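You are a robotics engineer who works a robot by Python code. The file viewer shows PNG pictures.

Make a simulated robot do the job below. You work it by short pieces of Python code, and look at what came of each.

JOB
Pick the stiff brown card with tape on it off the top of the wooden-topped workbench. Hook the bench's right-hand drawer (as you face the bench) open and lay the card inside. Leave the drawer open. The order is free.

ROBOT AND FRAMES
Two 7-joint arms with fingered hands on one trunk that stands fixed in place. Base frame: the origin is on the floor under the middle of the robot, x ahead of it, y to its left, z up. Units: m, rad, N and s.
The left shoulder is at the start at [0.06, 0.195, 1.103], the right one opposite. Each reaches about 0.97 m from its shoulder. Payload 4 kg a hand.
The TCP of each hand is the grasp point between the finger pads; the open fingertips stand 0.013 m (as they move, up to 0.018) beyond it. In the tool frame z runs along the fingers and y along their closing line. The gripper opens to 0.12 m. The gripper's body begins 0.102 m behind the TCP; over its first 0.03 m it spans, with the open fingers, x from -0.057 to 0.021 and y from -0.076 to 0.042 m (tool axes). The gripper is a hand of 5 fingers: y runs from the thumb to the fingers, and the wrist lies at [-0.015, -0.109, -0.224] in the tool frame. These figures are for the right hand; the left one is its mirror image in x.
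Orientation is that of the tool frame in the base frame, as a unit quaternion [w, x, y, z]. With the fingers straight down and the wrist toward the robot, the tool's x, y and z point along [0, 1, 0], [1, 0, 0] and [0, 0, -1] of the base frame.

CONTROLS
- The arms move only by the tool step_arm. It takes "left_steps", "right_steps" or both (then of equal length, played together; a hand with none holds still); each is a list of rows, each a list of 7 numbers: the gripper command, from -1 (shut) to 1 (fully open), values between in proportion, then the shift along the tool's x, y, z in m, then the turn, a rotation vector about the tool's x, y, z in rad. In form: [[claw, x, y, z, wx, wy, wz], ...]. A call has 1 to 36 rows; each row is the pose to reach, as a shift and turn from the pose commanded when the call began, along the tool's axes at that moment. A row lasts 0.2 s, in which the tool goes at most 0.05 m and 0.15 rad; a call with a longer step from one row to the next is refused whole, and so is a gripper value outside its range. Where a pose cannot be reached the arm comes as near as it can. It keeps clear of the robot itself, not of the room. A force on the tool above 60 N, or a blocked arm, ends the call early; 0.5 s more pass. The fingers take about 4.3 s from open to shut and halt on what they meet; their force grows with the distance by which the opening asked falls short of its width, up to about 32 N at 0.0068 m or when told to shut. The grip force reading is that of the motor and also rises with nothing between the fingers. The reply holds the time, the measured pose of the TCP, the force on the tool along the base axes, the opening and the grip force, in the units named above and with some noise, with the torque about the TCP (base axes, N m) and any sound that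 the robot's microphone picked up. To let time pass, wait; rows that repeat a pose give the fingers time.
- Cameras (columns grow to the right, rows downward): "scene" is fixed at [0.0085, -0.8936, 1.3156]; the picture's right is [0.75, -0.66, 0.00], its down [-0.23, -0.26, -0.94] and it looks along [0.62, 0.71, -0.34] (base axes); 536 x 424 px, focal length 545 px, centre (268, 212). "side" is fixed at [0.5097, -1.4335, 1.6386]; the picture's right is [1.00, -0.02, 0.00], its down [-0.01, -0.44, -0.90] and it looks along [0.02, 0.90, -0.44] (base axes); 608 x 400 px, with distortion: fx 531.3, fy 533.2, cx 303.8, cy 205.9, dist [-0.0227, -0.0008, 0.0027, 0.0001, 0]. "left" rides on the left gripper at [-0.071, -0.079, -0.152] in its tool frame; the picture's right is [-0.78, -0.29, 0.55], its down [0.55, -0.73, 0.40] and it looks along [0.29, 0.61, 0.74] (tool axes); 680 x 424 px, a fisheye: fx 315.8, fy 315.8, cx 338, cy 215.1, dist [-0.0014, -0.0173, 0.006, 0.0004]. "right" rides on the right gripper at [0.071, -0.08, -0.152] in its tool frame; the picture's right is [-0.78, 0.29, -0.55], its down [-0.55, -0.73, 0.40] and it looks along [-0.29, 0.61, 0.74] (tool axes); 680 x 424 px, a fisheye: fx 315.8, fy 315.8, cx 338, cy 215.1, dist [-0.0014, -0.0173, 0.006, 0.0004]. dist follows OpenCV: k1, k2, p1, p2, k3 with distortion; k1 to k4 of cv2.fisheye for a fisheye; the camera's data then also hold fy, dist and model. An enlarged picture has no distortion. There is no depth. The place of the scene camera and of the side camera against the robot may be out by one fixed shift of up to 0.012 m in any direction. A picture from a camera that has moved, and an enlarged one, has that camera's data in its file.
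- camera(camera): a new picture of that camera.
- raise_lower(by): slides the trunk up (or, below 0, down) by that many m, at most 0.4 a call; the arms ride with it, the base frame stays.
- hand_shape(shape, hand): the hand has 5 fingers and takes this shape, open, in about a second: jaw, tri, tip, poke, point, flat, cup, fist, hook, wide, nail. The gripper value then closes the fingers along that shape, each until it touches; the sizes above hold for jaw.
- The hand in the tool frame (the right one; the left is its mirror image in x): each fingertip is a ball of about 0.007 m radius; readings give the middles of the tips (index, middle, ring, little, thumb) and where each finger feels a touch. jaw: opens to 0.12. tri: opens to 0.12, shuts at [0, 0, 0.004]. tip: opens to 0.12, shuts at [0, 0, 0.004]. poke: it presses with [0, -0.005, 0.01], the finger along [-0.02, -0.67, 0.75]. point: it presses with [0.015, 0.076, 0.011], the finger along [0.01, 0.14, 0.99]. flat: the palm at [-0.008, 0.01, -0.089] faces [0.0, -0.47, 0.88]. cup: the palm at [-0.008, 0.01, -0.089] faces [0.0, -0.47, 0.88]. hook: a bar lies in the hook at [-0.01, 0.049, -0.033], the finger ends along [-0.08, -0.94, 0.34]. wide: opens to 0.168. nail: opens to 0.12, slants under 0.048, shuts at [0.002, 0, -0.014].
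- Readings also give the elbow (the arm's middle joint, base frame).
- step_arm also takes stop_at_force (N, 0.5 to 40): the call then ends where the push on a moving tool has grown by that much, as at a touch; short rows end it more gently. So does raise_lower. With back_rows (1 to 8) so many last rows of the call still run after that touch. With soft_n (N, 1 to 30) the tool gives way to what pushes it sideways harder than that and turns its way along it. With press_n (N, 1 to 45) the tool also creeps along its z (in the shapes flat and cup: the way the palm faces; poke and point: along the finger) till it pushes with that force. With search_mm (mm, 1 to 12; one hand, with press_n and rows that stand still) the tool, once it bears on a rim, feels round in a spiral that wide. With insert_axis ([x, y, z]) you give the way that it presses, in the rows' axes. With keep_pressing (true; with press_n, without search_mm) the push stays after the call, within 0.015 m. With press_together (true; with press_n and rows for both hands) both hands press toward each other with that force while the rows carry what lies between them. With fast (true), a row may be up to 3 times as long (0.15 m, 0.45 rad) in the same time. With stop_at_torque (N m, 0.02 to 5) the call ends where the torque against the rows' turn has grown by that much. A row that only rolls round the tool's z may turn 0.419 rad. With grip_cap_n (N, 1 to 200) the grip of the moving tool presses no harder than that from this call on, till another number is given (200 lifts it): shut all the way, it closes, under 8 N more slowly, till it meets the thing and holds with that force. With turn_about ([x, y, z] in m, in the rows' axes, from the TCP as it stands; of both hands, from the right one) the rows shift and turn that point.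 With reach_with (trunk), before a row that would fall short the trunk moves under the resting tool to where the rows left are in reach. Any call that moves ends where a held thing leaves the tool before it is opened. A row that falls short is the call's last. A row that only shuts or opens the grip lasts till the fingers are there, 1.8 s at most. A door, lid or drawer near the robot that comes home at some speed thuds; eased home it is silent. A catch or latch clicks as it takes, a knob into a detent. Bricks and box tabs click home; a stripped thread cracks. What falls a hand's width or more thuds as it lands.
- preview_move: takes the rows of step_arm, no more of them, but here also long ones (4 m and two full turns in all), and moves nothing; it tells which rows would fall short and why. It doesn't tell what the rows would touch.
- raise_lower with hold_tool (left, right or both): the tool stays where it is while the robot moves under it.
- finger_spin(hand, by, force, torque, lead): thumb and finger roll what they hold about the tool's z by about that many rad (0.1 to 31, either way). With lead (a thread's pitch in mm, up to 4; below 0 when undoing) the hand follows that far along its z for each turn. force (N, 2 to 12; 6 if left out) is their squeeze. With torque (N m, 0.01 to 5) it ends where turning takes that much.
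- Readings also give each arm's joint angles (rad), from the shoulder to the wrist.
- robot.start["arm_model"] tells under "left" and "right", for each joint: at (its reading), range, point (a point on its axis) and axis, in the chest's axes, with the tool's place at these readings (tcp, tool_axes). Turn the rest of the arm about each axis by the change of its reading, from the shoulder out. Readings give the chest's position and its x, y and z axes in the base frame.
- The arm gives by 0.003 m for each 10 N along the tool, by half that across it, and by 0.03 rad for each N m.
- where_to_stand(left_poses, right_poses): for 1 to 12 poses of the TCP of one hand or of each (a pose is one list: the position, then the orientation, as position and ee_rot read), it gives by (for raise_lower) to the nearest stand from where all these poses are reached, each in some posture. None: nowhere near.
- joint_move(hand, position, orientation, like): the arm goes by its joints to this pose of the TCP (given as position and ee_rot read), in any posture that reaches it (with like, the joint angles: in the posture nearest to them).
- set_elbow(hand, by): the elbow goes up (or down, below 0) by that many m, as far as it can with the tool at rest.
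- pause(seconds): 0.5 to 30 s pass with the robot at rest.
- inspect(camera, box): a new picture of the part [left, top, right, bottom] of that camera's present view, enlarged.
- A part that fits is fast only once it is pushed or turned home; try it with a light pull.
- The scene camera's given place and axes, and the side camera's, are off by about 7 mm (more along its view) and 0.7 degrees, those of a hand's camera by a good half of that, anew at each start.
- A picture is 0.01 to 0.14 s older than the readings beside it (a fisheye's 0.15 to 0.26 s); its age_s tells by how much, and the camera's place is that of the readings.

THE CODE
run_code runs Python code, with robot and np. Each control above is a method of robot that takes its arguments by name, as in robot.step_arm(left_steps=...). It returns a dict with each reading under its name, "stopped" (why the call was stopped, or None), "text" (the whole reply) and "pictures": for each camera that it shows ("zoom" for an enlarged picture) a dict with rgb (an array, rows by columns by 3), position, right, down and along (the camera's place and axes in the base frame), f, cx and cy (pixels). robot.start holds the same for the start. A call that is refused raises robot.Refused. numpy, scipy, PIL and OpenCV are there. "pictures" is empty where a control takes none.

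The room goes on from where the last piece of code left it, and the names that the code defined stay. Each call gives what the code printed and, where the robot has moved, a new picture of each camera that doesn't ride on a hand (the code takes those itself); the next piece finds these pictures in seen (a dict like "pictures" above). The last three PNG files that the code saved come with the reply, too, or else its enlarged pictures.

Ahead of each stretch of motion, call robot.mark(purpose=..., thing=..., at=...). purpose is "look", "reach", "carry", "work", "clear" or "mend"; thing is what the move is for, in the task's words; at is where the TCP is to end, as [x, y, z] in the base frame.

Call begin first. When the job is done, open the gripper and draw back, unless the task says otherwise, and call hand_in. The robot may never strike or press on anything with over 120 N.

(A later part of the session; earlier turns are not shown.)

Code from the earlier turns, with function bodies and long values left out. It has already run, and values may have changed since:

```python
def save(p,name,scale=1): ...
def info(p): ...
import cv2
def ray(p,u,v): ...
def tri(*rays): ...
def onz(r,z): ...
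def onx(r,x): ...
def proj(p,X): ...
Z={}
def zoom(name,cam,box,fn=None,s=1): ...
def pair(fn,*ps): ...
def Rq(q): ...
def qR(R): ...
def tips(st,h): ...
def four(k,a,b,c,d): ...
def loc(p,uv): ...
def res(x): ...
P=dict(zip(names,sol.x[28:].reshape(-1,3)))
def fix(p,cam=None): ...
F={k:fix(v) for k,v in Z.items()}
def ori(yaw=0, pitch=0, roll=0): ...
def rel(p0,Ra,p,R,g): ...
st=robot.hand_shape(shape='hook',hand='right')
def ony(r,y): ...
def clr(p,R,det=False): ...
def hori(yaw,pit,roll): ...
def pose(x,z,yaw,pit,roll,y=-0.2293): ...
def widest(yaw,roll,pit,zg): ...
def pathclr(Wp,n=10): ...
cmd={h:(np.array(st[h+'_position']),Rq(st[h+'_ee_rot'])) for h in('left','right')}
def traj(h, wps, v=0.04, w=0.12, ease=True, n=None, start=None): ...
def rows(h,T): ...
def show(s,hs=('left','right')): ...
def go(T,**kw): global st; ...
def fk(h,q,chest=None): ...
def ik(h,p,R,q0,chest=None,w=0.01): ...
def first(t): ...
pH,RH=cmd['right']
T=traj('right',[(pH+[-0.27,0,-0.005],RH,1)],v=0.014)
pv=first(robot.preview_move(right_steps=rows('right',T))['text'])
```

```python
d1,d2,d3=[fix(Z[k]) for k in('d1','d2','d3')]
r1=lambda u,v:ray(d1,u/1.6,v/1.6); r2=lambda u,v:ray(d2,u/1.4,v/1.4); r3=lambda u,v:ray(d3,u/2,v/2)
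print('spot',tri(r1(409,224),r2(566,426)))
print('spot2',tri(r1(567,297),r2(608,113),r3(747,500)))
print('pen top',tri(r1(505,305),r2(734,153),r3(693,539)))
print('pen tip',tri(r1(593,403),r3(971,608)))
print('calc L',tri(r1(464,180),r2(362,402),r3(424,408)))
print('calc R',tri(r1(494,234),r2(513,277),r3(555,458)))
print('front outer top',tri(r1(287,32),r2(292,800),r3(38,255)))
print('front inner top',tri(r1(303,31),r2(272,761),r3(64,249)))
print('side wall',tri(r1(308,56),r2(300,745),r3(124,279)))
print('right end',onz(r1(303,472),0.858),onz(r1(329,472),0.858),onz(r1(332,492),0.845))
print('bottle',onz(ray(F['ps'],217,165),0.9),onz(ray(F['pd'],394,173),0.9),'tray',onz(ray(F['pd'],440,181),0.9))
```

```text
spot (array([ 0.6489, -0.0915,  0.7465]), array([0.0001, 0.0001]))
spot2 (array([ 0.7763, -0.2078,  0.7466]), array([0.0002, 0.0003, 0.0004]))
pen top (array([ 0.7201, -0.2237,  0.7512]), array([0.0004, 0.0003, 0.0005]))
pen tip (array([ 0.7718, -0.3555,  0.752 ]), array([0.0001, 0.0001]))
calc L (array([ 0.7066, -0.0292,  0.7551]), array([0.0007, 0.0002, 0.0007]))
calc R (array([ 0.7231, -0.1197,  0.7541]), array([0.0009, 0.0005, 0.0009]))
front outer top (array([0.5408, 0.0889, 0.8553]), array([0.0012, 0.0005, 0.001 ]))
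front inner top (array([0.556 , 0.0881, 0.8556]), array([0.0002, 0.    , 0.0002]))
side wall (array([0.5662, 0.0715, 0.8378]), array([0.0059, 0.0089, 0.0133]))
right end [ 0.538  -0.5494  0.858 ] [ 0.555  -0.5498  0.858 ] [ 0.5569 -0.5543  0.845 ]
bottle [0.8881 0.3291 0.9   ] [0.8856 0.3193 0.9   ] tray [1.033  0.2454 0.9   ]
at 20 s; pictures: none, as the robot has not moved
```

```python
p0,R_=cmd['right']
T=[(p0+[0.003,0,0.001],R_,1),(p0+[0.005,0,0.008],R_,1),(p0+[0.005,0,0.02],R_,1),(p0+[0.004,0,0.034],R_,1)]
T+=traj('right',[(p0+[-0.015,-0.01,0.052],R_,1),(p0+[-0.06,-0.09,0.065],hori(16,66,-10),1)],v=0.02,ease=False,start=T[-1][:2])
T+=[(p0+[-0.063,-0.10,0.066],hori(16,66,-10),1)]
pv=first(robot.preview_move(right_steps=rows('right',T))['text']); print(len(T),pv)
if pv.startswith('every'):
    robot.mark(purpose='clear',thing="the bench's right-hand drawer",at=list(map(float,T[-1][0])))
    go({'right':T})
poly=np.array([P['nearR'][:2],P['farR'][:2],[0.9175,0.095],P['farL'][:2],P['nearL'][:2]])
M=cv2.moments(poly.astype(np.float32)); cen=np.array([M['m10'],M['m01']])/M['m00']; print(cen,M['m00'])
def cross(c,yaw):
    d=np.array([np.cos(np.radians(yaw)),np.sin(np.radians(yaw))]); out=[]
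    for a,b in zip(poly,np.roll(poly,-1,0)):
        t,s=np.linalg.solve(np.array([d,a-b]).T,a-c)
        if 0<=s<=1: out.append(t)
    return c+d*np.mean(out),max(out)-min(out)
print(cross(cen,-9))
```

```text
12 every row is in reach
right err [-0.0002 -0.0009  0.0012] [-0.1053 -0.3238  0.0441]
t 22.9 stopped None chest [0.0016, -0.0021, 1.1028]
   right_position: [0.4555, -0.3163, 0.8137]
   right_ee_rot: [0.387, 0.463, 0.695, 0.39]
   right_wrist_force: [-0.5, 0.3, 0.6]
   right_ft_torque: [0.0, -0.02, 0.0]
   right_finger_gap: 0.0398
   right_finger_force: 0.0
   right_shape: hook
   right_fingertips: [[0.0072, 0.0365, -0.0171], [-0.0102, 0.0411, -0.0092], [-0.0269, 0.0365, -0.0156], [-0.0461, 0.0262, -0.0341], [0.0569, 0.0658, -0.0473]]
   right_joint angles: [1.504, 1.073, 0.396, 2.379, -1.618, -1.311, -0.761]
   right_elbow: [0.0982, -0.5477, 1.1239]
   right joints allow a turn about the tool's z of: [1.047, -2.094]
[0.8778 0.0479] 0.009952746131985712
(array([0.8768, 0.0481]), np.float64(0.07525505383483375))
at 23 s; pictures: scene, side
```

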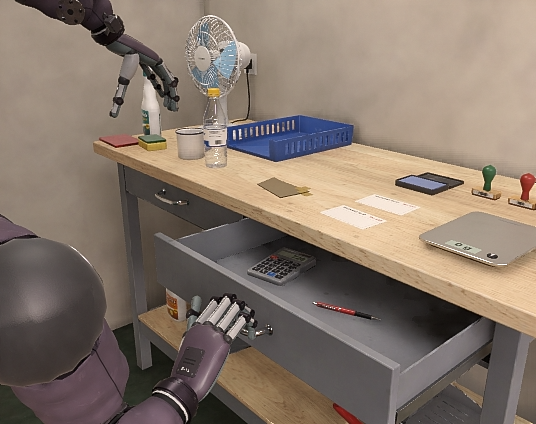

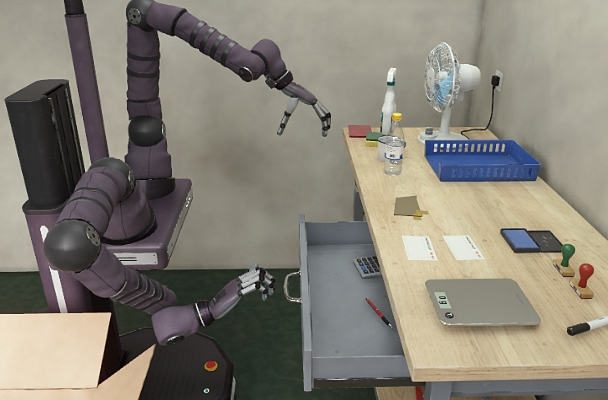

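```python
cmd['left']=(np.array(st['left_position']),Rq(st['left_ee_rot']))
RG=ori(-9,1.3); G=np.array([0.877,0.047,0.911])
T=traj('left',[(G+[-0.05,0.008,0.075],ori(-8,1.3),0.55),(G+[0,0,0.02],RG,0.5)])
print(len(T))
T2=traj('left',[(G+[-0.02,0,0.03],RG,0),(np.array([0.65,-0.12,0.93]),ori(-9,1.3),0),(np.array([0.638,-0.14,0.758]),ori(-9,1.3),0)],start=(G,RG))
print(robot.preview_move(left_steps=rows('left',T+[(G,RG,0.5),(G+[0.015,0,-0.005],RG,0.5)]+T2))['text'])
q=np.array(st['left_joint angles'])
for a in T+[(G,RG,0.5)]+T2:
    q,e=ik('left',a[0],a[1],q,w=0.003); print(a[0],q.round(2),round(e,4),fk('left',q)[2][3].round(2))
```

```text
13
left hand would fall short: row 15 (row 15: the arm is stretched; short by 0.012 m and 0.0 rad; another posture of the arm reaches the last pose; with reach_with the robot looks for a place from which the rows are in reach)
left fingertips at the last pose, as now bent (base frame): [[0.703, -0.155, 0.756], [0.705, -0.139, 0.756], [0.709, -0.122, 0.761], [0.712, -0.107, 0.779], [0.571, -0.128, 0.756]]
[0.5571 0.1019 1.1236] [-1.5   0.37 -1.16  2.02 -0.41  0.51  0.64] 0.0 [0.11 0.18 1.45]
[0.5794 0.0979 1.1183] [-1.35  0.41 -1.04  1.95 -0.37  0.5   0.58] 0.0 [0.13 0.16 1.45]
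[0.6141 0.0917 1.108 ] [-1.16  0.48 -0.89  1.84 -0.3   0.48  0.5 ] 0.0 [0.16 0.15 1.44]
[0.6499 0.0853 1.0945] [-1.    0.55 -0.76  1.73 -0.26  0.47  0.44] 0.0 [0.2  0.14 1.43]
[0.6841 0.0793 1.0789] [-0.86  0.63 -0.66  1.61 -0.22  0.47  0.39] 0.0 [0.23 0.13 1.41]
[0.7169 0.0736 1.0614] [-0.75  0.71 -0.57  1.49 -0.21  0.48  0.35] 0.0 [0.26 0.13 1.39]
[0.7483 0.0682 1.0424] [-0.66  0.8  -0.5   1.36 -0.2   0.49  0.31] 0.0 [0.29 0.12 1.36]
[0.7784 0.0631 1.0222] [-0.57  0.89 -0.43  1.23 -0.2   0.51  0.29] 0.0 [0.32 0.12 1.34]
[0.8073 0.0582 1.0012] [-0.49  0.99 -0.37  1.07 -0.2   0.55  0.26] 0.0 [0.34 0.12 1.3 ]
[0.8351 0.0537 0.9791] [-0.42  1.11 -0.31  0.88 -0.22  0.61  0.24] 0.0 [0.37 0.12 1.26]
[0.8587 0.0499 0.9538] [-0.34  1.25 -0.24  0.66 -0.26  0.68  0.22] 0.0001 [0.39 0.12 1.21]
[0.8725 0.0477 0.9367] [-0.29  1.38 -0.14  0.44 -0.32  0.76  0.2 ] 0.0001 [0.4  0.11 1.17]
[0.877 0.047 0.931] [-0.25  1.44  0.02  0.33 -0.49  0.82  0.21] 0.0004 [0.4  0.11 1.14]
[0.877 0.047 0.911] [-0.25  1.45 -0.01  0.36 -0.46  0.77  0.21] 0.0001 [0.4  0.11 1.14]
[0.8735 0.047  0.9178] [-0.26  1.38 -0.06  0.48 -0.43  0.72  0.24] 0.0001 [0.4  0.12 1.16]
[0.8627 0.047  0.9375] [-0.3   1.27 -0.12  0.66 -0.4   0.66  0.27] 0.0001 [0.39 0.12 1.2 ]
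[0.8406 0.0437 0.9409] [-0.36  1.16 -0.21  0.89 -0.37  0.55  0.32] 0.0 [0.38 0.12 1.24]
[0.8062 0.0254 0.9404] [-0.48  1.07 -0.32  1.12 -0.33  0.43  0.39] 0.0 [0.36 0.11 1.28]
[ 0.7672 -0.0039  0.9394] [-0.62  1.03 -0.43  1.31 -0.3   0.34  0.47] 0.0 [0.33 0.08 1.31]
[ 0.7278 -0.0386  0.9379] [-0.78  1.02 -0.52  1.44 -0.26  0.28  0.55] 0.0 [0.3  0.05 1.32]
[ 0.6924 -0.0732  0.9359] [-0.92  1.03 -0.6   1.53 -0.23  0.25  0.62] 0.0 [0.27 0.02 1.33]
[ 0.6653 -0.1018  0.9334] [-1.02  1.05 -0.64  1.58 -0.2   0.23  0.68] 0.0 [ 0.25 -0.    1.33]
[ 0.6507 -0.119   0.9304] [-1.08  1.07 -0.66  1.6  -0.18  0.23  0.71] 0.0 [ 0.23 -0.02  1.33]
[ 0.6461 -0.1262  0.9178] [-1.09  1.1  -0.66  1.6  -0.17  0.21  0.73] 0.0 [ 0.23 -0.02  1.32]
[ 0.6424 -0.1324  0.8851] [-1.1   1.17 -0.67  1.6  -0.15  0.16  0.76] 0.0 [ 0.23 -0.04  1.3 ]
[ 0.6397 -0.1371  0.8387] [-1.09  1.28 -0.67  1.59 -0.12  0.09  0.79] 0.0 [ 0.24 -0.06  1.27]
[ 0.6383 -0.1394  0.7944] [-1.08  1.38 -0.67  1.56 -0.09  0.03  0.82] 0.0 [ 0.25 -0.07  1.24]
[ 0.638  -0.14    0.7671] [-1.07  1.45 -0.67  1.53 -0.07 -0.    0.83] 0.0 [ 0.25 -0.08  1.22]
[ 0.638 -0.14   0.758] [-1.07  1.47 -0.67  1.52 -0.07 -0.01  0.84] 0.0 [ 0.25 -0.08  1.21]
at 23 s; pictures: scene, side
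```

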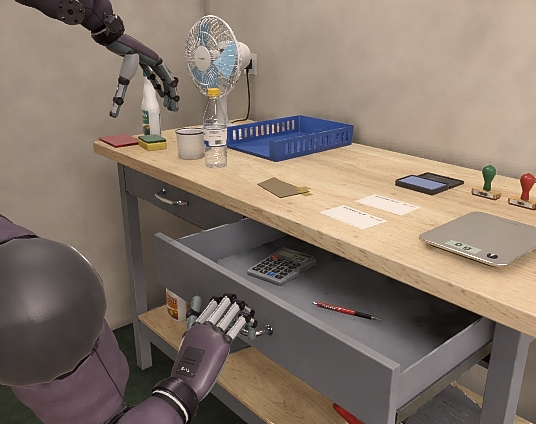

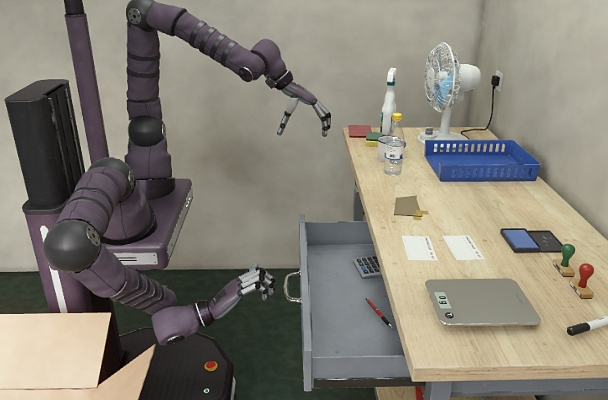

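```python
robot.mark(purpose='reach',thing='the stiff brown card with tape on it',at=list(map(float,G)))
st=robot.hand_shape(shape='tri',hand='left'); print(st['left_fingertips'])
T=traj('left',[(G+[-0.05,0.008,0.07],ori(-8,1.3),0.45),(G+[0,0,0.014],RG,0.45)])
go({'left':T}); print(tips(st,'left'))
pair('y1.png',zoom('a1','scene',[240,140,330,211]),zoom('a2','side',[360,165,460,231]))
pl=robot.camera(camera='left')['pictures']['left']; save(pl,'y2.png',1.5)
print([proj(fix(pl,'left'),P[k])*1.5 for k in('nearL','farL','nearR','farR')])
```

```text
[[-0.0094, 0.0665, 0.005], [0.0085, 0.0678, 0.0048], [0.0237, -0.0092, -0.062], [0.0397, -0.0123, -0.0658], [0.0004, -0.0673, 0.0021]]
left err [ 0.0015  0.0014 -0.0003] [-0.048   0.166   0.0775]
t 27.4 stopped None chest [0.0035, -0.0007, 1.1028]
   left_position: [0.8785, 0.0484, 0.9247]
   left_ee_rot: [0.008, 0.76, 0.65, 0.006]
   left_wrist_force: [0.2, 0.0, 0.3]
   left_ft_torque: [0.04, -0.04, -0.01]
   left_finger_gap: 0.0878
   left_finger_force: 0.0
   left_shape: tri
   left_fingertips: [[-0.0085, 0.051, 0.005], [0.0085, 0.0512, 0.0051], [0.0236, -0.01, -0.0659], [0.0377, -0.0105, -0.0723], [-0.0002, -0.0529, 0.0039]]
   left_joint angles: [-0.25, 1.443, 0.01, 0.321, -0.473, 0.815, 0.201]
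   left_elbow: [0.403, 0.1136, 1.1403]
   left joints allow a turn about the tool's z of: [0.0, -0.349]
[[0.9277 0.0321 0.9207]
 [0.9305 0.0488 0.9206]
 [0.871  0.0736 0.9904]
 [0.8726 0.0876 0.9967]
 [0.8263 0.0564 0.9197]]
[array([468.9314, 561.2193]), array([399.0781, 457.6678]), array([725.0809, 456.7088]), array([627.2  , 292.655])]
at 27 s; pictures: scene, side, y1.png, y2.png
```

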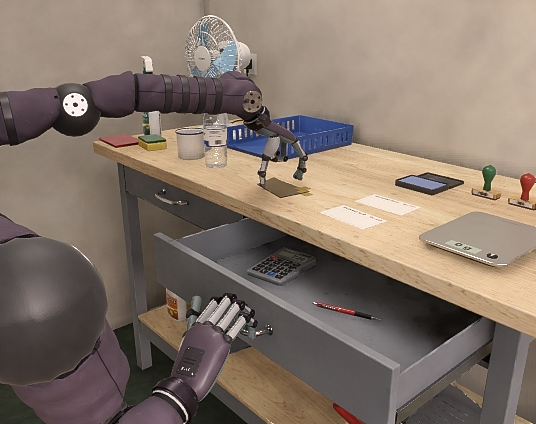

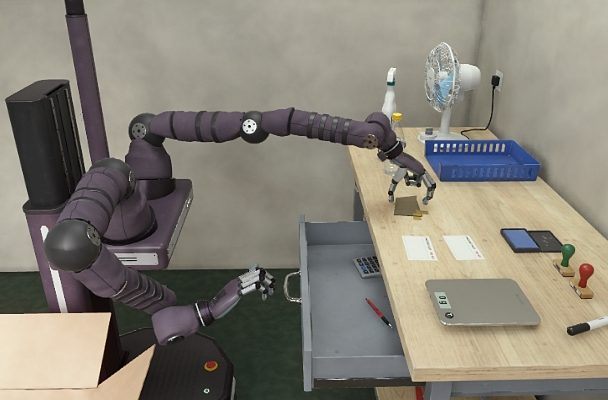

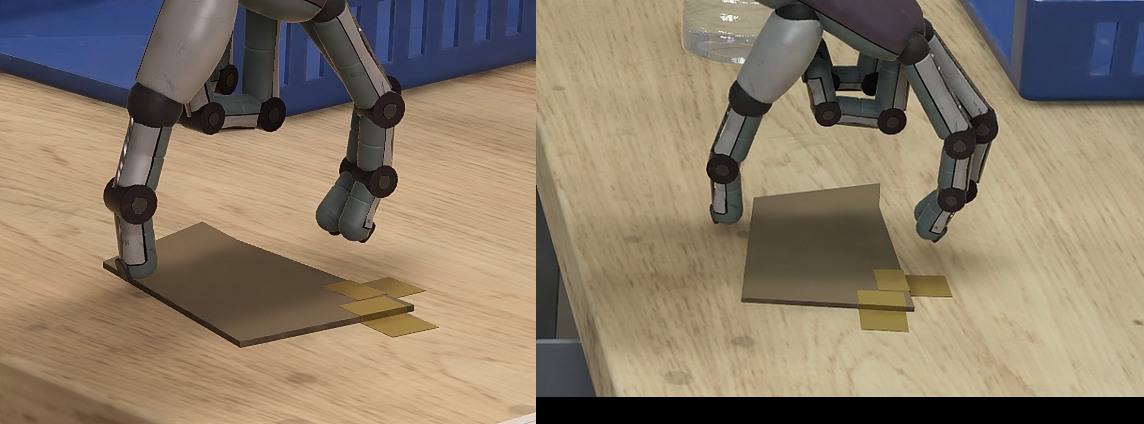

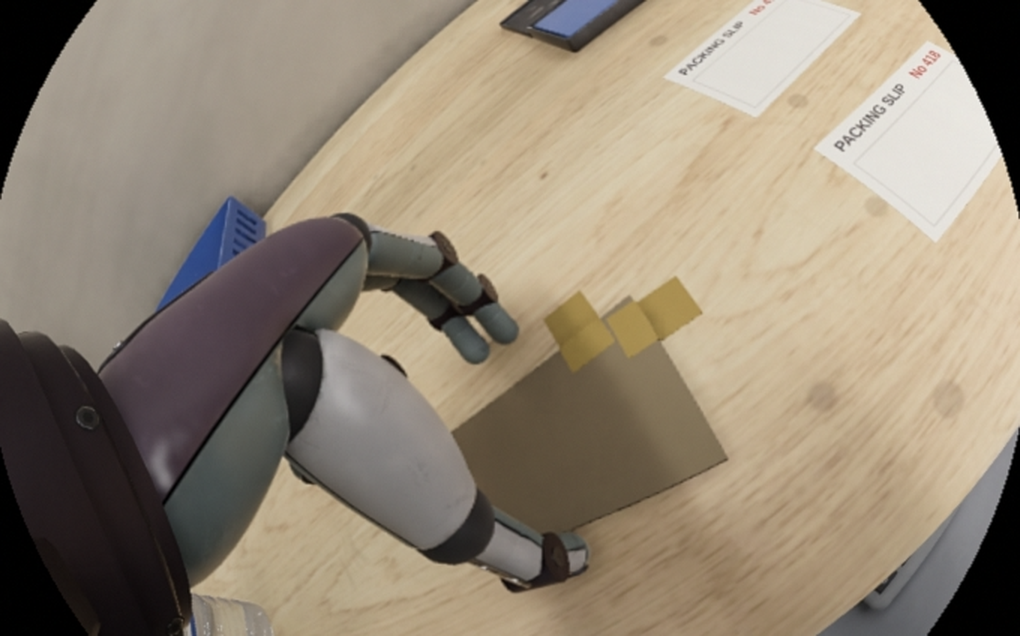

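```python
RG=ori(-9,0.9); G=np.array([0.876,0.048,0.9115])
T=[(G+[0.0005,0,0.008],ori(-9,1.1),0.45),(G+[0,0,0.004],RG,0.45),(G+[0,0,0.002],RG,0.45),(G+[0,0,0.0005],RG,0.45),(G+[0,0,-0.001],RG,0.45),(G+[0,0,-0.0025],RG,0.45),(G+[0,0,-0.004],RG,0.45)]
pv=first(robot.preview_move(left_steps=rows('left',T))['text']); print(pv)
if pv.startswith('every'):
    go({'left':T},stop_at_force=4); print(tips(st,'left'))
    pair('y1.png',zoom('a1','scene',[240,140,330,211]),zoom('a2','side',[360,165,460,231]))
    zoom('a3','left',[280,170,500,410],'y2.png',1.3)
```

```text
every row is in reach
left err [0.0007 0.0005 0.0044] [-0.1716  0.0189 -0.0102]
t 29.5 stopped stopped in row 7 (left hand): the force on the tool changed by as much as was asked; the commanded pose now lies on the row's line, as far along as the tool got chest [0.0034, -0.0007, 1.1028]
   left_position: [0.8767, 0.0485, 0.9119]
   left_ee_rot: [0.007, 0.76, 0.649, 0.004]
   left_wrist_force: [0.1, -0.4, 0.6]
   left_ft_torque: [0.02, 0.04, -0.01]
   left_finger_gap: 0.0878
   left_finger_force: 0.0
   left_shape: tri
   left_fingertips: [[-0.0085, 0.051, 0.005], [0.0085, 0.0512, 0.0051], [0.0236, -0.01, -0.0659], [0.0377, -0.0105, -0.0723], [-0.0002, -0.0529, 0.0039]]
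   left_touch: [-, -, -, -, [-0.0039, -0.0567, 0.0119]]
   left_joint angles: [-0.253, 1.433, -0.042, 0.375, -0.426, 0.773, 0.208]
   left_elbow: [0.4014, 0.1179, 1.1427]
   left joints allow a turn about the tool's z of: [0.0, -0.349]
   stopped in row 7 (left hand): the force on the tool changed by as much as was asked; the commanded pose now lies on the row's line, as far along as the tool got
[[0.9258 0.0321 0.9077]
 [0.9287 0.0489 0.9076]
 [0.8695 0.0737 0.9776]
 [0.8711 0.0878 0.9839]
 [0.8245 0.0566 0.9072]]
at 29 s; pictures: scene, side, y1.png, y2.png
```

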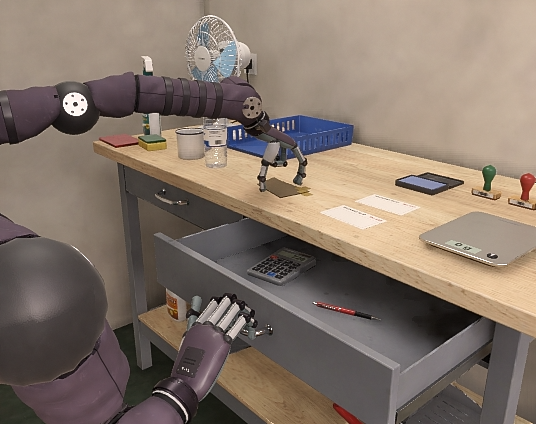

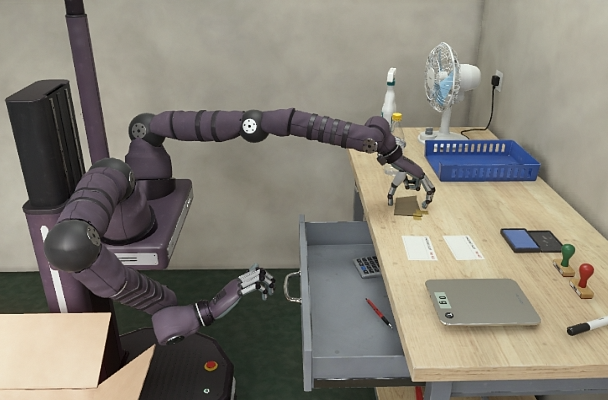

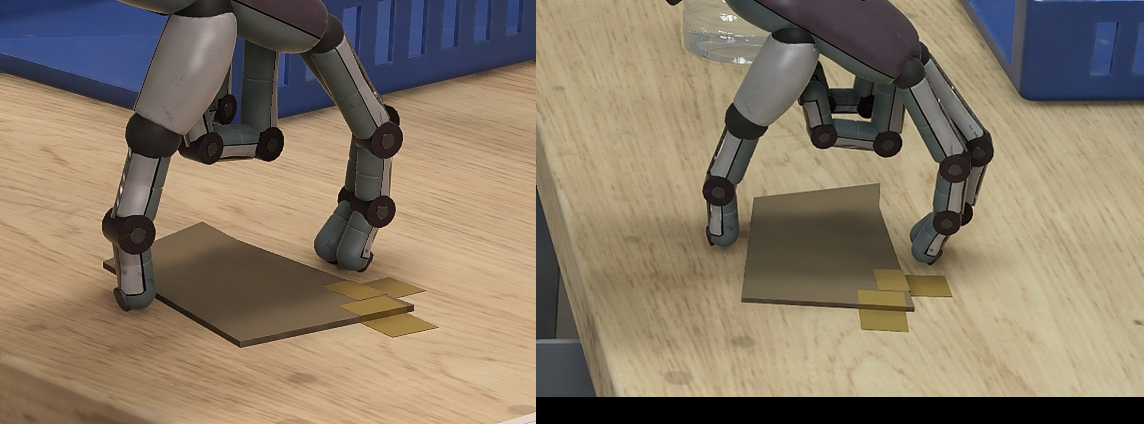

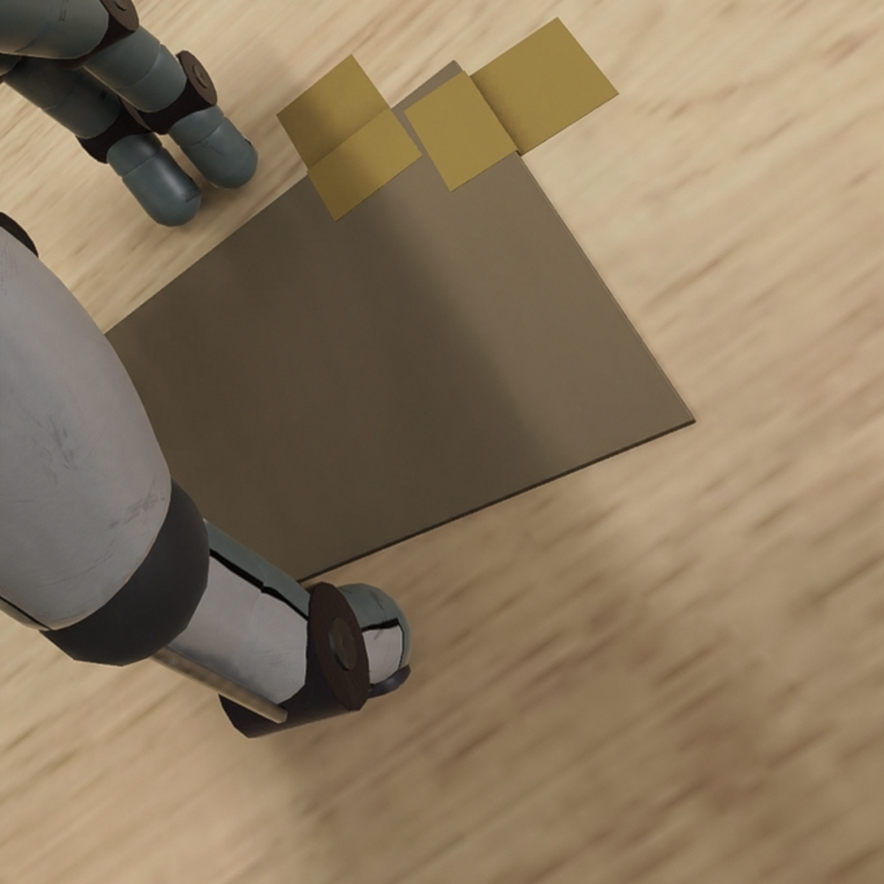

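```python
p0,R_=cmd['left']
T=[(p0,R_,0.45)]*2+[(p0,R_,0.0)]*2
go({'left':T},press_n=4,grip_cap_n=8); print(tips(st,'left'))
def look():
    pair('y1.png',zoom('a1','scene',[240,145,330,216]),zoom('a2','side',[360,170,460,236]))
    zoom('a3','left',[280,170,500,410],'y2.png',1.3)
look()
```

```text
left err [ 0.     -0.0006  0.0011] [-0.0005  0.0008  0.0871]
t 31.6 stopped None chest [0.0035, -0.0008, 1.1028]
   left_position: [0.8767, 0.0479, 0.913]
   left_ee_rot: [0.007, 0.76, 0.65, 0.004]
   left_wrist_force: [2.7, -1.0, 3.7]
   left_mean force: [1.04, 0.14, 3.56]
   left_ft_torque: [0.03, 0.17, 0.05]
   left_finger_gap: 0.0634
   left_finger_force: 8.1
   left_shape: tri
   left_fingertips: [[-0.0082, 0.0384, 0.0051], [0.0092, 0.0396, 0.0051], [0.0238, -0.0073, -0.0756], [0.0368, -0.0079, -0.0821], [-0.0005, -0.0365, 0.0044]]
   left_touch: [[-0.0133, 0.0392, 0.0121], [0.0052, 0.0378, 0.0118], -, -, [0.0003, -0.0373, 0.0103]]
   left_joint angles: [-0.255, 1.426, -0.051, 0.386, -0.421, 0.768, 0.209]
   left_elbow: [0.4016, 0.1144, 1.1448]
   left joints allow a turn about the tool's z of: [0.0, -0.349]
[[0.9134 0.0338 0.9085]
 [0.9173 0.0508 0.9085]
 [0.872  0.073  0.9884]
 [0.8734 0.0859 0.9949]
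 [0.8406 0.053  0.908 ]]
at 32 s; pictures: scene, side, y1.png, y2.png
```

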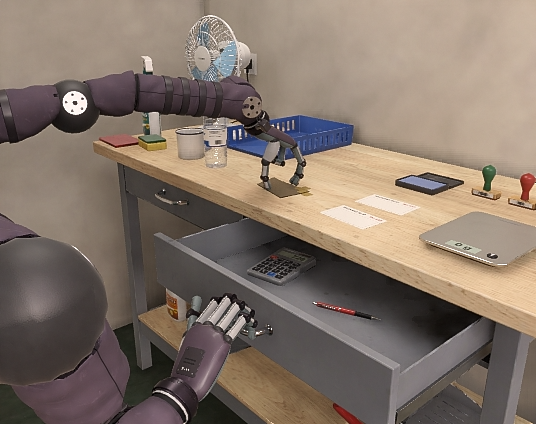

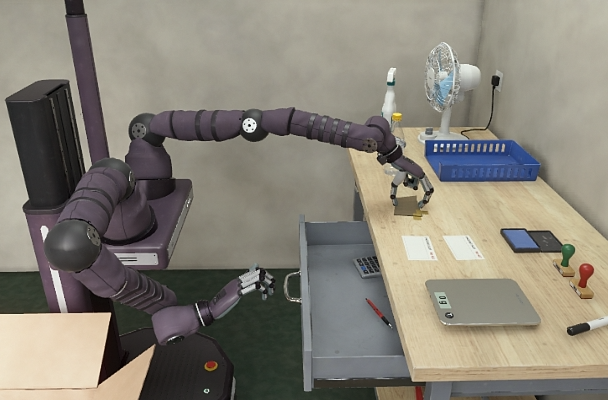

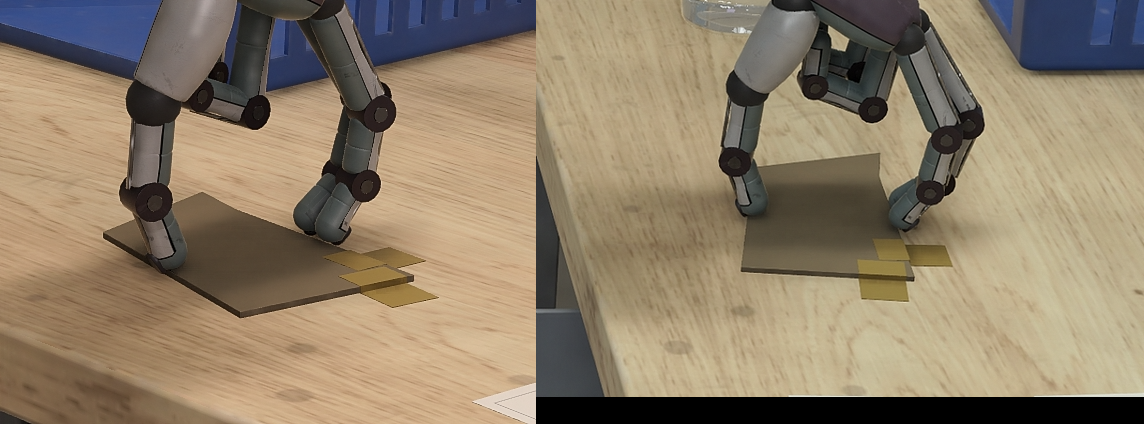

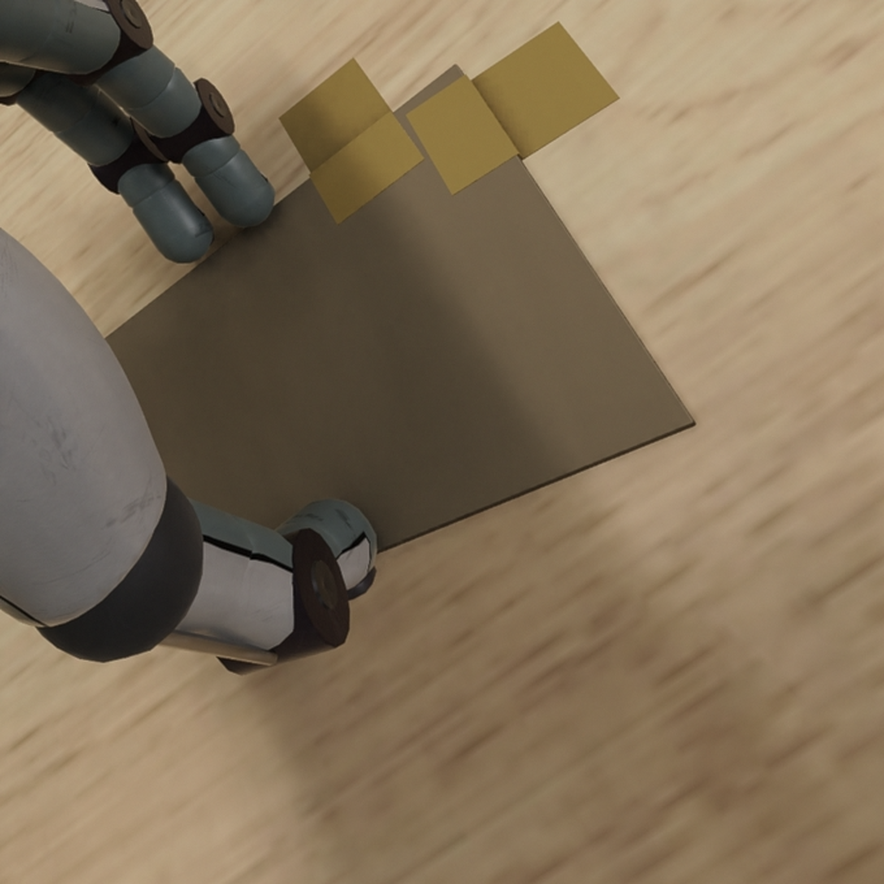

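```python
a=zoom('b1','scene',[252,172,280,194]); b=zoom('b2','scene',[283,171,311,193]); pair('y1.png',a,b)
c=zoom('b3','side',[384,195,408,211]); d=zoom('b4','side',[409,196,433,212]); pair('y2.png',c,d)
e=zoom('b5','left',[305,200,365,255]); g=zoom('b6','left',[345,305,400,360]); pair('y3.png',e,g)
tp=tips(st,'left')
for z,t in[(a,tp[4]),(b,tp[0]),(c,tp[4]),(d,tp[0]),(e,tp[0]),(g,tp[4])]: print(z['f'],proj(fix(z),t))
```

```text
8713.7 [302.0961 286.6645]
8713.7 [236.5534 234.2131]
8075.5 [294.023  209.3553]
8075.5 [286.0774 229.7746]
2536.7 [405.6604 382.1609]
2536.7 [332.6425 420.3299]
at 32 s; pictures: y1.png, y2.png, y3.png
```

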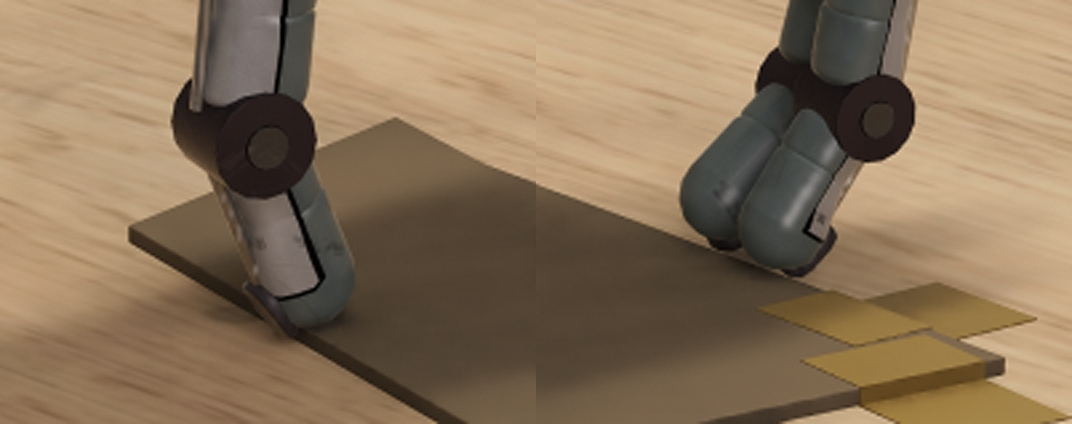

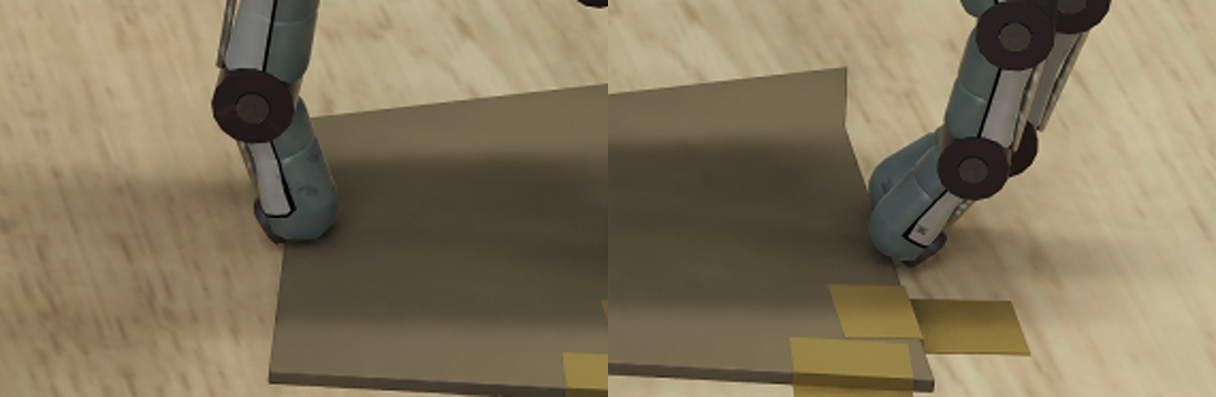

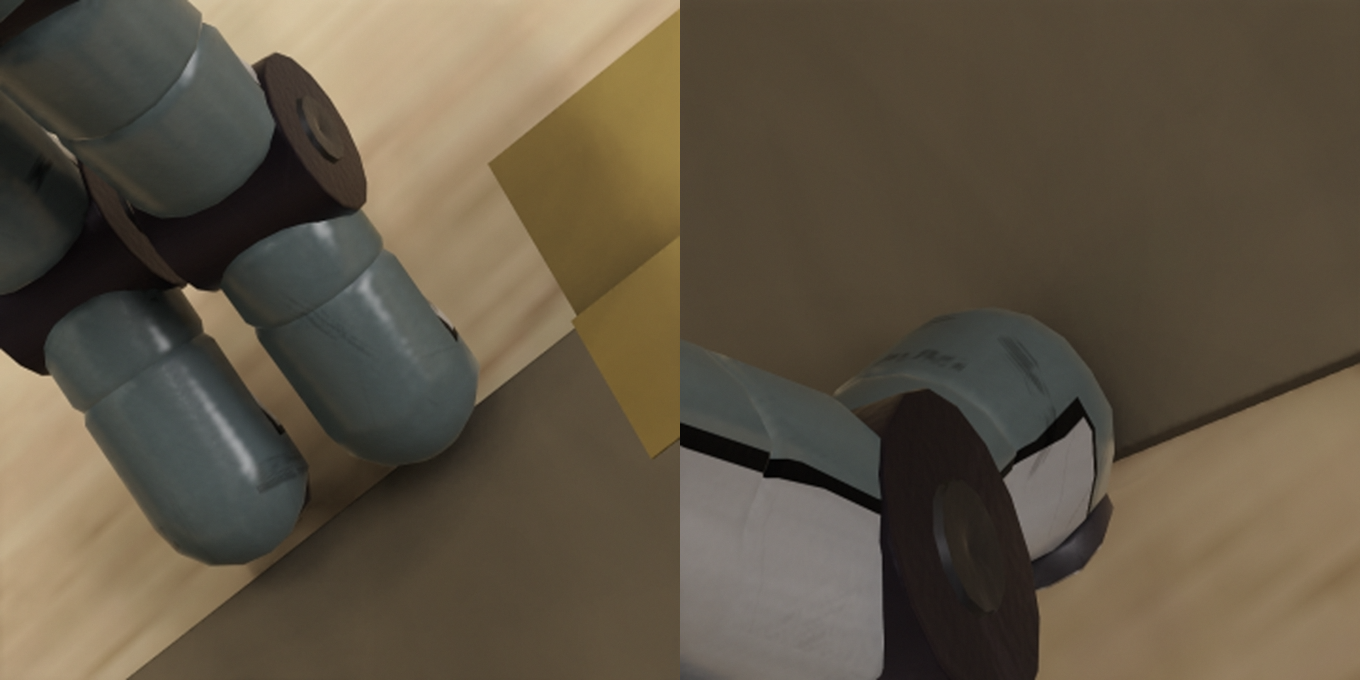

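```python
p0,R_=cmd['left']
T=[(p0,R_,0.0)]*1+[(p0,R_,-0.15)]*2
go({'left':T},press_n=5,grip_cap_n=13); print(tips(st,'left'))
def look2():
    a=zoom('b1','scene',[252,172,280,194]); b=zoom('b2','scene',[283,171,311,193]); pair('y1.png',a,b)
    c=zoom('b3','side',[384,195,408,211]); d=zoom('b4','side',[409,196,433,212]); pair('y2.png',c,d)
    e=zoom('b5','left',[305,200,365,255]); g=zoom('b6','left',[345,305,400,360]); pair('y3.png',e,g)
look2()
```

```text
left err [-0.0001  0.      0.0001] [0. 0. 0.]
t 32.3 stopped None chest [0.0034, -0.0008, 1.1029]
   left_position: [0.8766, 0.0479, 0.9131]
   left_ee_rot: [0.007, 0.76, 0.65, 0.004]
   left_wrist_force: [3.4, -1.3, 6.5]
   left_mean force: [3.48, -0.87, 4.66]
   left_ft_torque: [0.08, 0.25, 0.03]
   left_finger_gap: 0.0628
   left_finger_force: 13.1
   left_shape: tri
   left_fingertips: [[-0.0082, 0.0384, 0.0051], [0.0092, 0.0396, 0.0051], [0.0236, -0.0064, -0.0776], [0.038, -0.0068, -0.0839], [-0.0005, -0.0365, 0.0044]]
   left_touch: [[-0.0131, 0.038, 0.0118], [0.0055, 0.0375, 0.012], -, -, [0.0022, -0.037, 0.0107]]
   left_joint angles: [-0.255, 1.429, -0.047, 0.38, -0.422, 0.771, 0.209]
   left_elbow: [0.4016, 0.1144, 1.1448]
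   left joints allow a turn about the tool's z of: [0.0, -0.349]
[[0.9133 0.0338 0.9086]
 [0.9172 0.0508 0.9086]
 [0.8728 0.0726 0.9905]
 [0.8745 0.087  0.9968]
 [0.8405 0.053  0.9081]]
at 32 s; pictures: scene, side, y1.png, y2.png, y3.png
```

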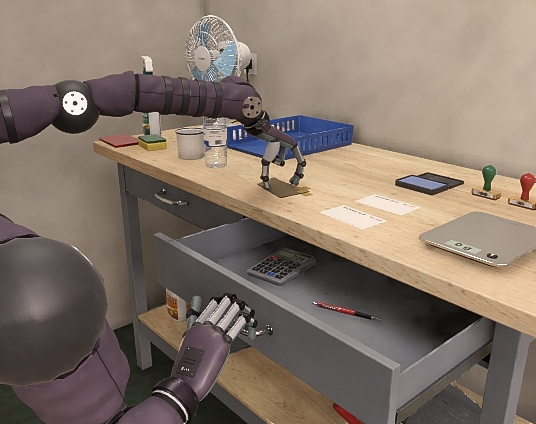

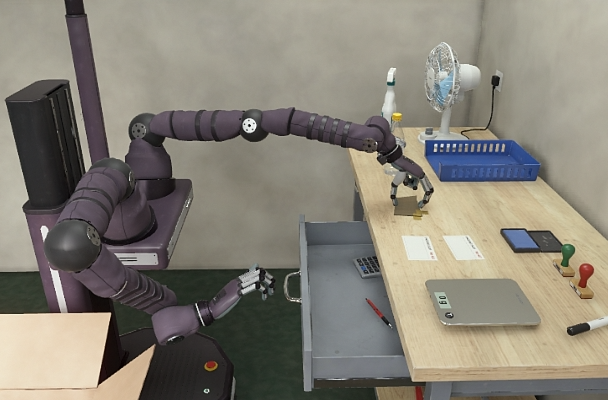

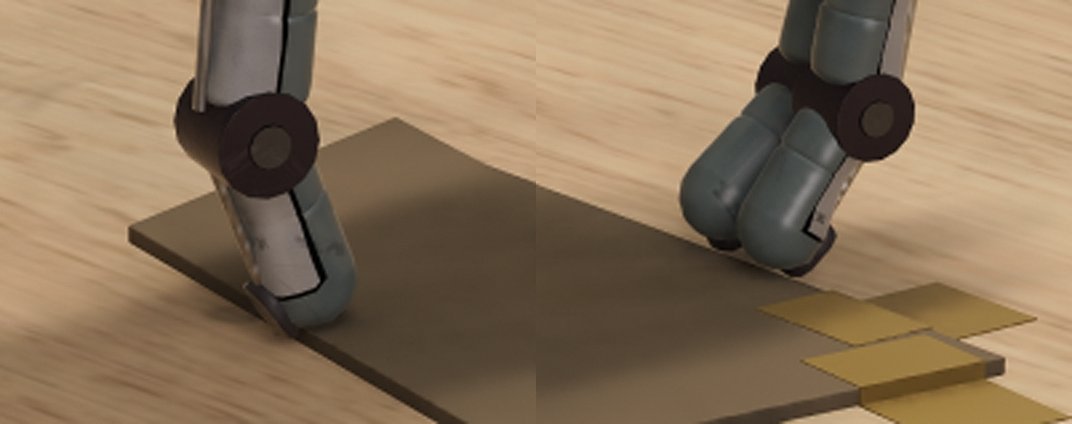

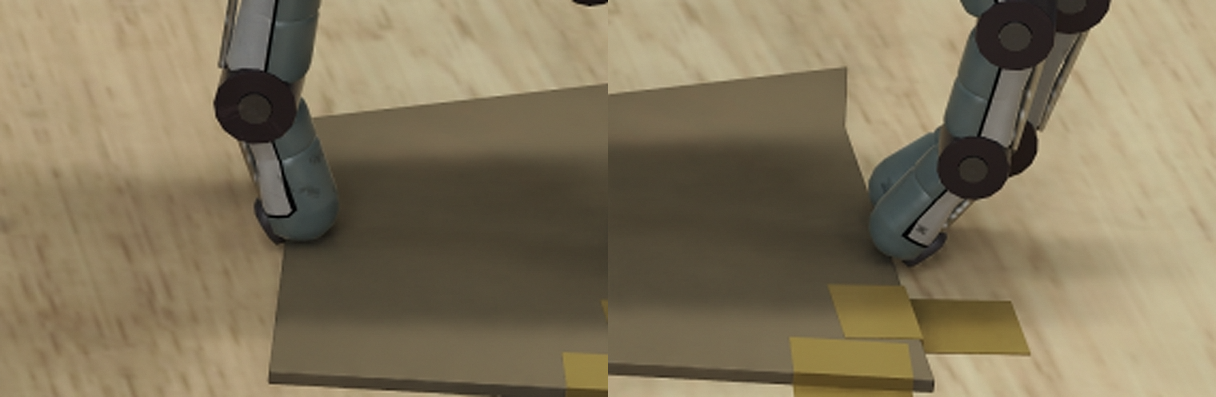

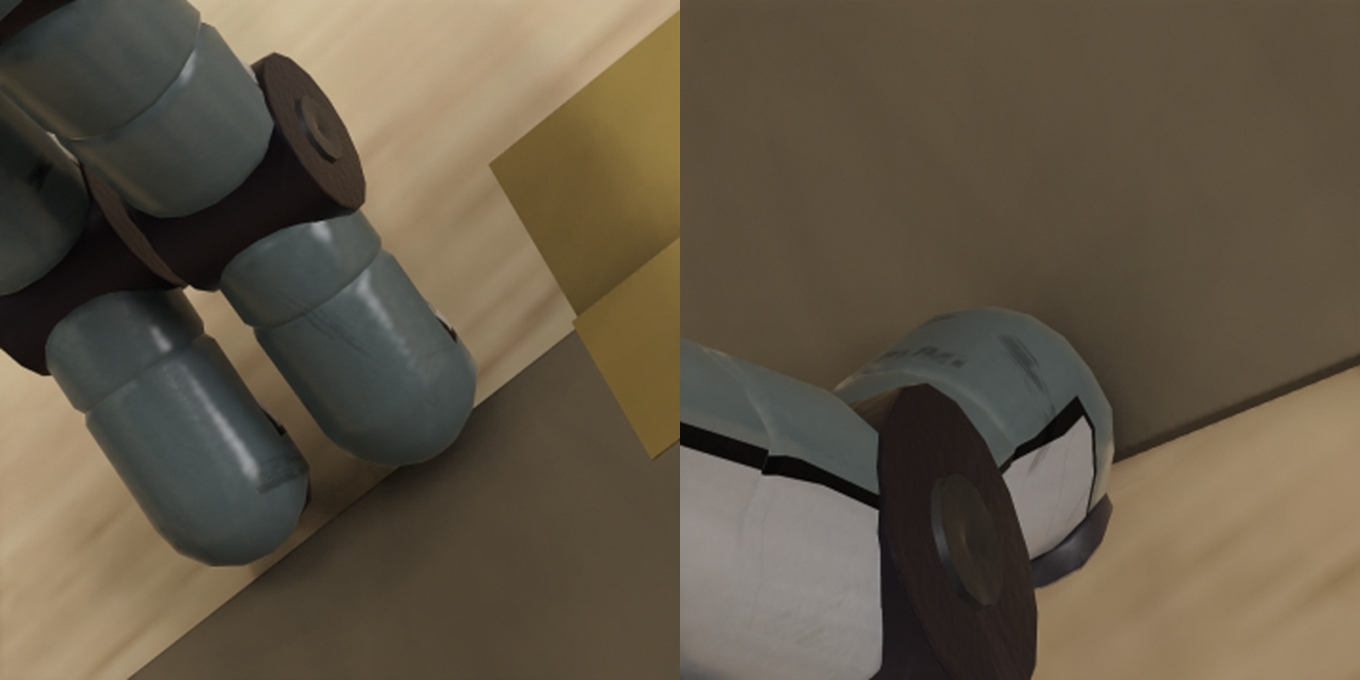

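```python
robot.mark(purpose='carry',thing='the stiff brown card with tape on it',at=[0.637,-0.14,0.76])
p0,R_=cmd['left']
T=[(p0+np.array([-0.988,0.156,0])*d,R_,-0.15) for d in(0.0015,0.003,0.0045,0.006,0.008)]
go({'left':T},stop_at_force=9); print(tips(st,'left'))
look()
```

```text
left err [ 0.0029 -0.0003  0.0009] [-0.0997 -0.236  -0.0001]
t 33.8 stopped None chest [0.0032, -0.0018, 1.102]
   left_position: [0.8716, 0.0488, 0.914]
   left_ee_rot: [0.009, 0.76, 0.65, 0.005]
   left_wrist_force: [12.2, -2.0, 4.8]
   left_ft_torque: [0.04, 0.15, 0.02]
   left_finger_gap: 0.0668
   left_finger_force: 12.4
   left_shape: tri
   left_fingertips: [[-0.0091, 0.0433, 0.0054], [0.0096, 0.0438, 0.0041], [0.0236, -0.0064, -0.0776], [0.038, -0.0068, -0.0839], [-0.0004, -0.0319, 0.0042]]
   left_touch: [[-0.0125, 0.0437, 0.0127], [0.0039, 0.0428, 0.013], -, -, [0.0022, -0.0334, 0.0115]]
   left_joint angles: [-0.283, 1.342, -0.131, 0.56, -0.365, 0.675, 0.236]
   left_elbow: [0.4015, 0.1226, 1.1763]
   left joints allow a turn about the tool's z of: [0.175, -0.524]
[[0.9131 0.0331 0.9095]
 [0.9164 0.0515 0.9107]
 [0.8674 0.0737 0.9914]
 [0.8692 0.088  0.9976]
 [0.8401 0.0533 0.9092]]
at 34 s; pictures: scene, side, y1.png, y2.png
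```

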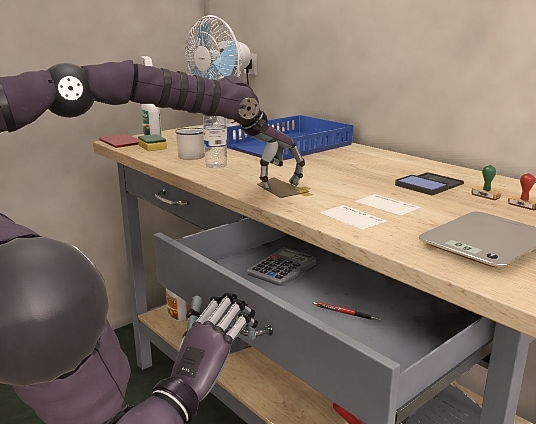

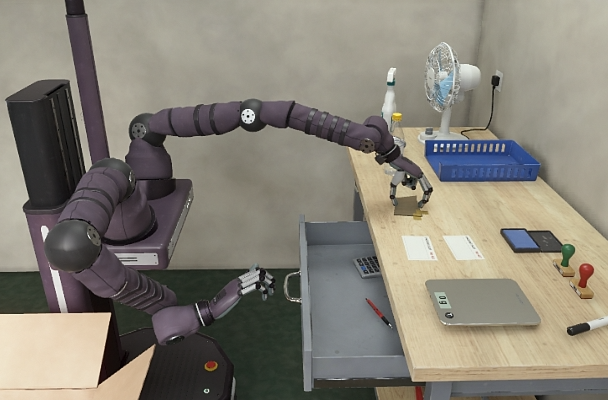

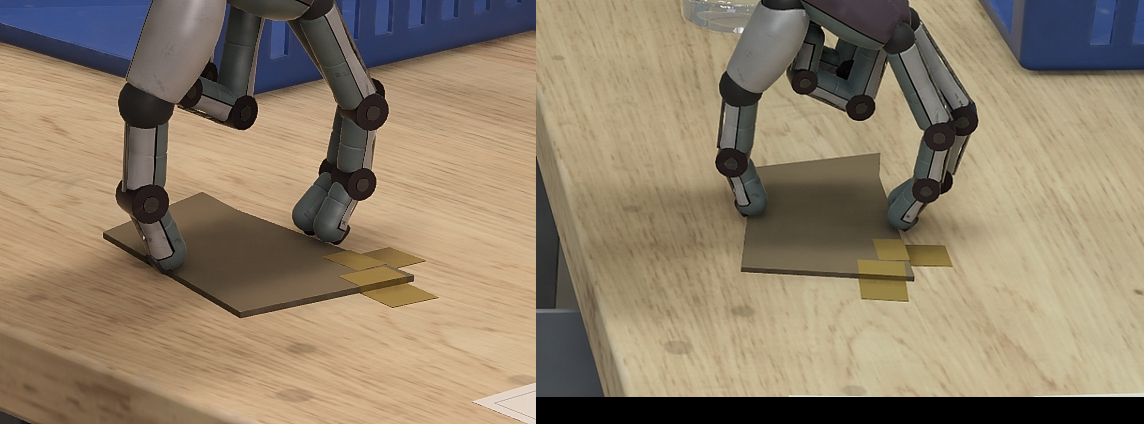

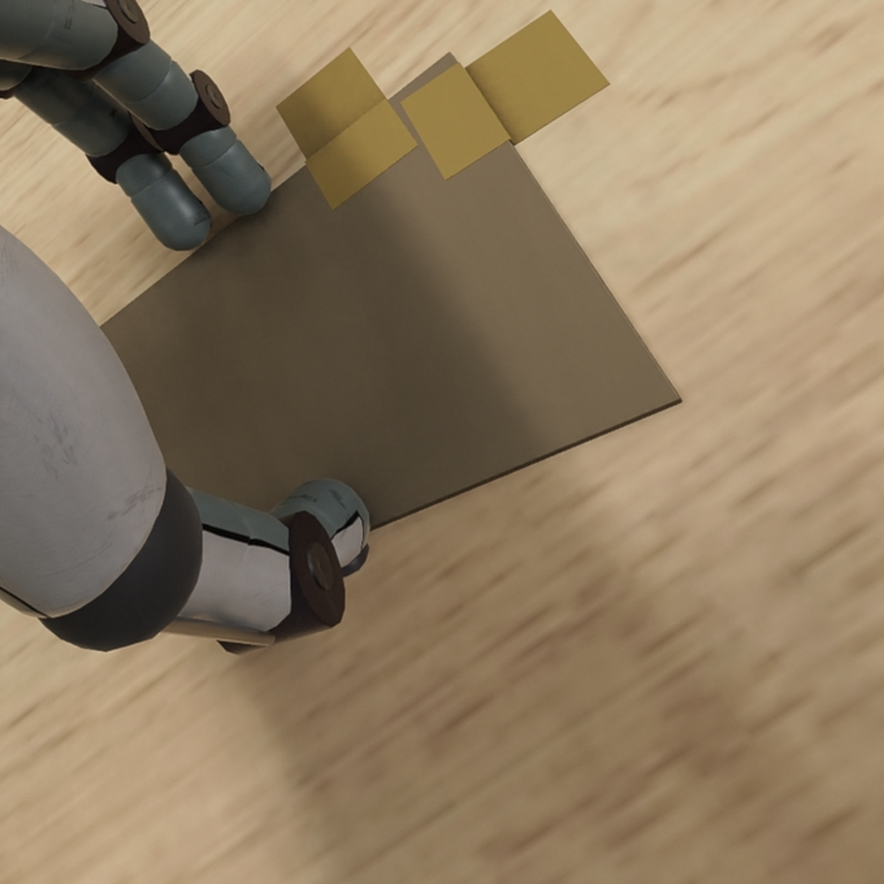

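```python
pg=p0.copy(); Rg=R_
T=[(pg+d,Rg,-0.15) for d in([-0.004,0.0006,-0.0005],[0.0005,0,-0.0005],[0.001,0,0],[0.001,0,0.001],[0.001,0,0.002],[0.001,0,0.003])]
go({'left':T},grip_cap_n=16); print(tips(st,'left'))
look2()
```

```text
left err [-0.0003  0.0003 -0.0016] [-0.0013  0.0003  0.1616]
t 35.6 stopped None chest [0.0017, -0.0014, 1.1013]
   left_position: [0.8773, 0.0482, 0.9145]
   left_ee_rot: [0.007, 0.759, 0.651, 0.004]
   left_wrist_force: [2.9, -0.8, 3.1]
   left_ft_torque: [0.06, 0.18, 0.1]
   left_finger_gap: 0.0621
   left_finger_force: 16.1
   left_shape: tri
   left_fingertips: [[-0.0089, 0.0375, 0.0052], [0.0086, 0.0388, 0.0051], [0.0236, -0.0064, -0.0776], [0.038, -0.0068, -0.0839], [-0.0004, -0.0371, 0.0034]]
   left_touch: [[-0.0133, 0.039, 0.0131], [0.0038, 0.0383, 0.0115], -, -, [0.0027, -0.0383, 0.0119]]
   left_joint angles: [-0.23, 1.414, 0.073, 0.414, -0.569, 0.77, 0.251]
   left_elbow: [0.4027, 0.121, 1.1473]
   left joints allow a turn about the tool's z of: [0.0, -0.349]
[[0.9131 0.0337 0.9099]
 [0.917  0.0508 0.91  ]
 [0.8734 0.0729 0.9919]
 [0.8751 0.0872 0.9982]
 [0.8406 0.0534 0.9105]]
at 36 s; pictures: scene, side, y1.png, y2.png, y3.png
```

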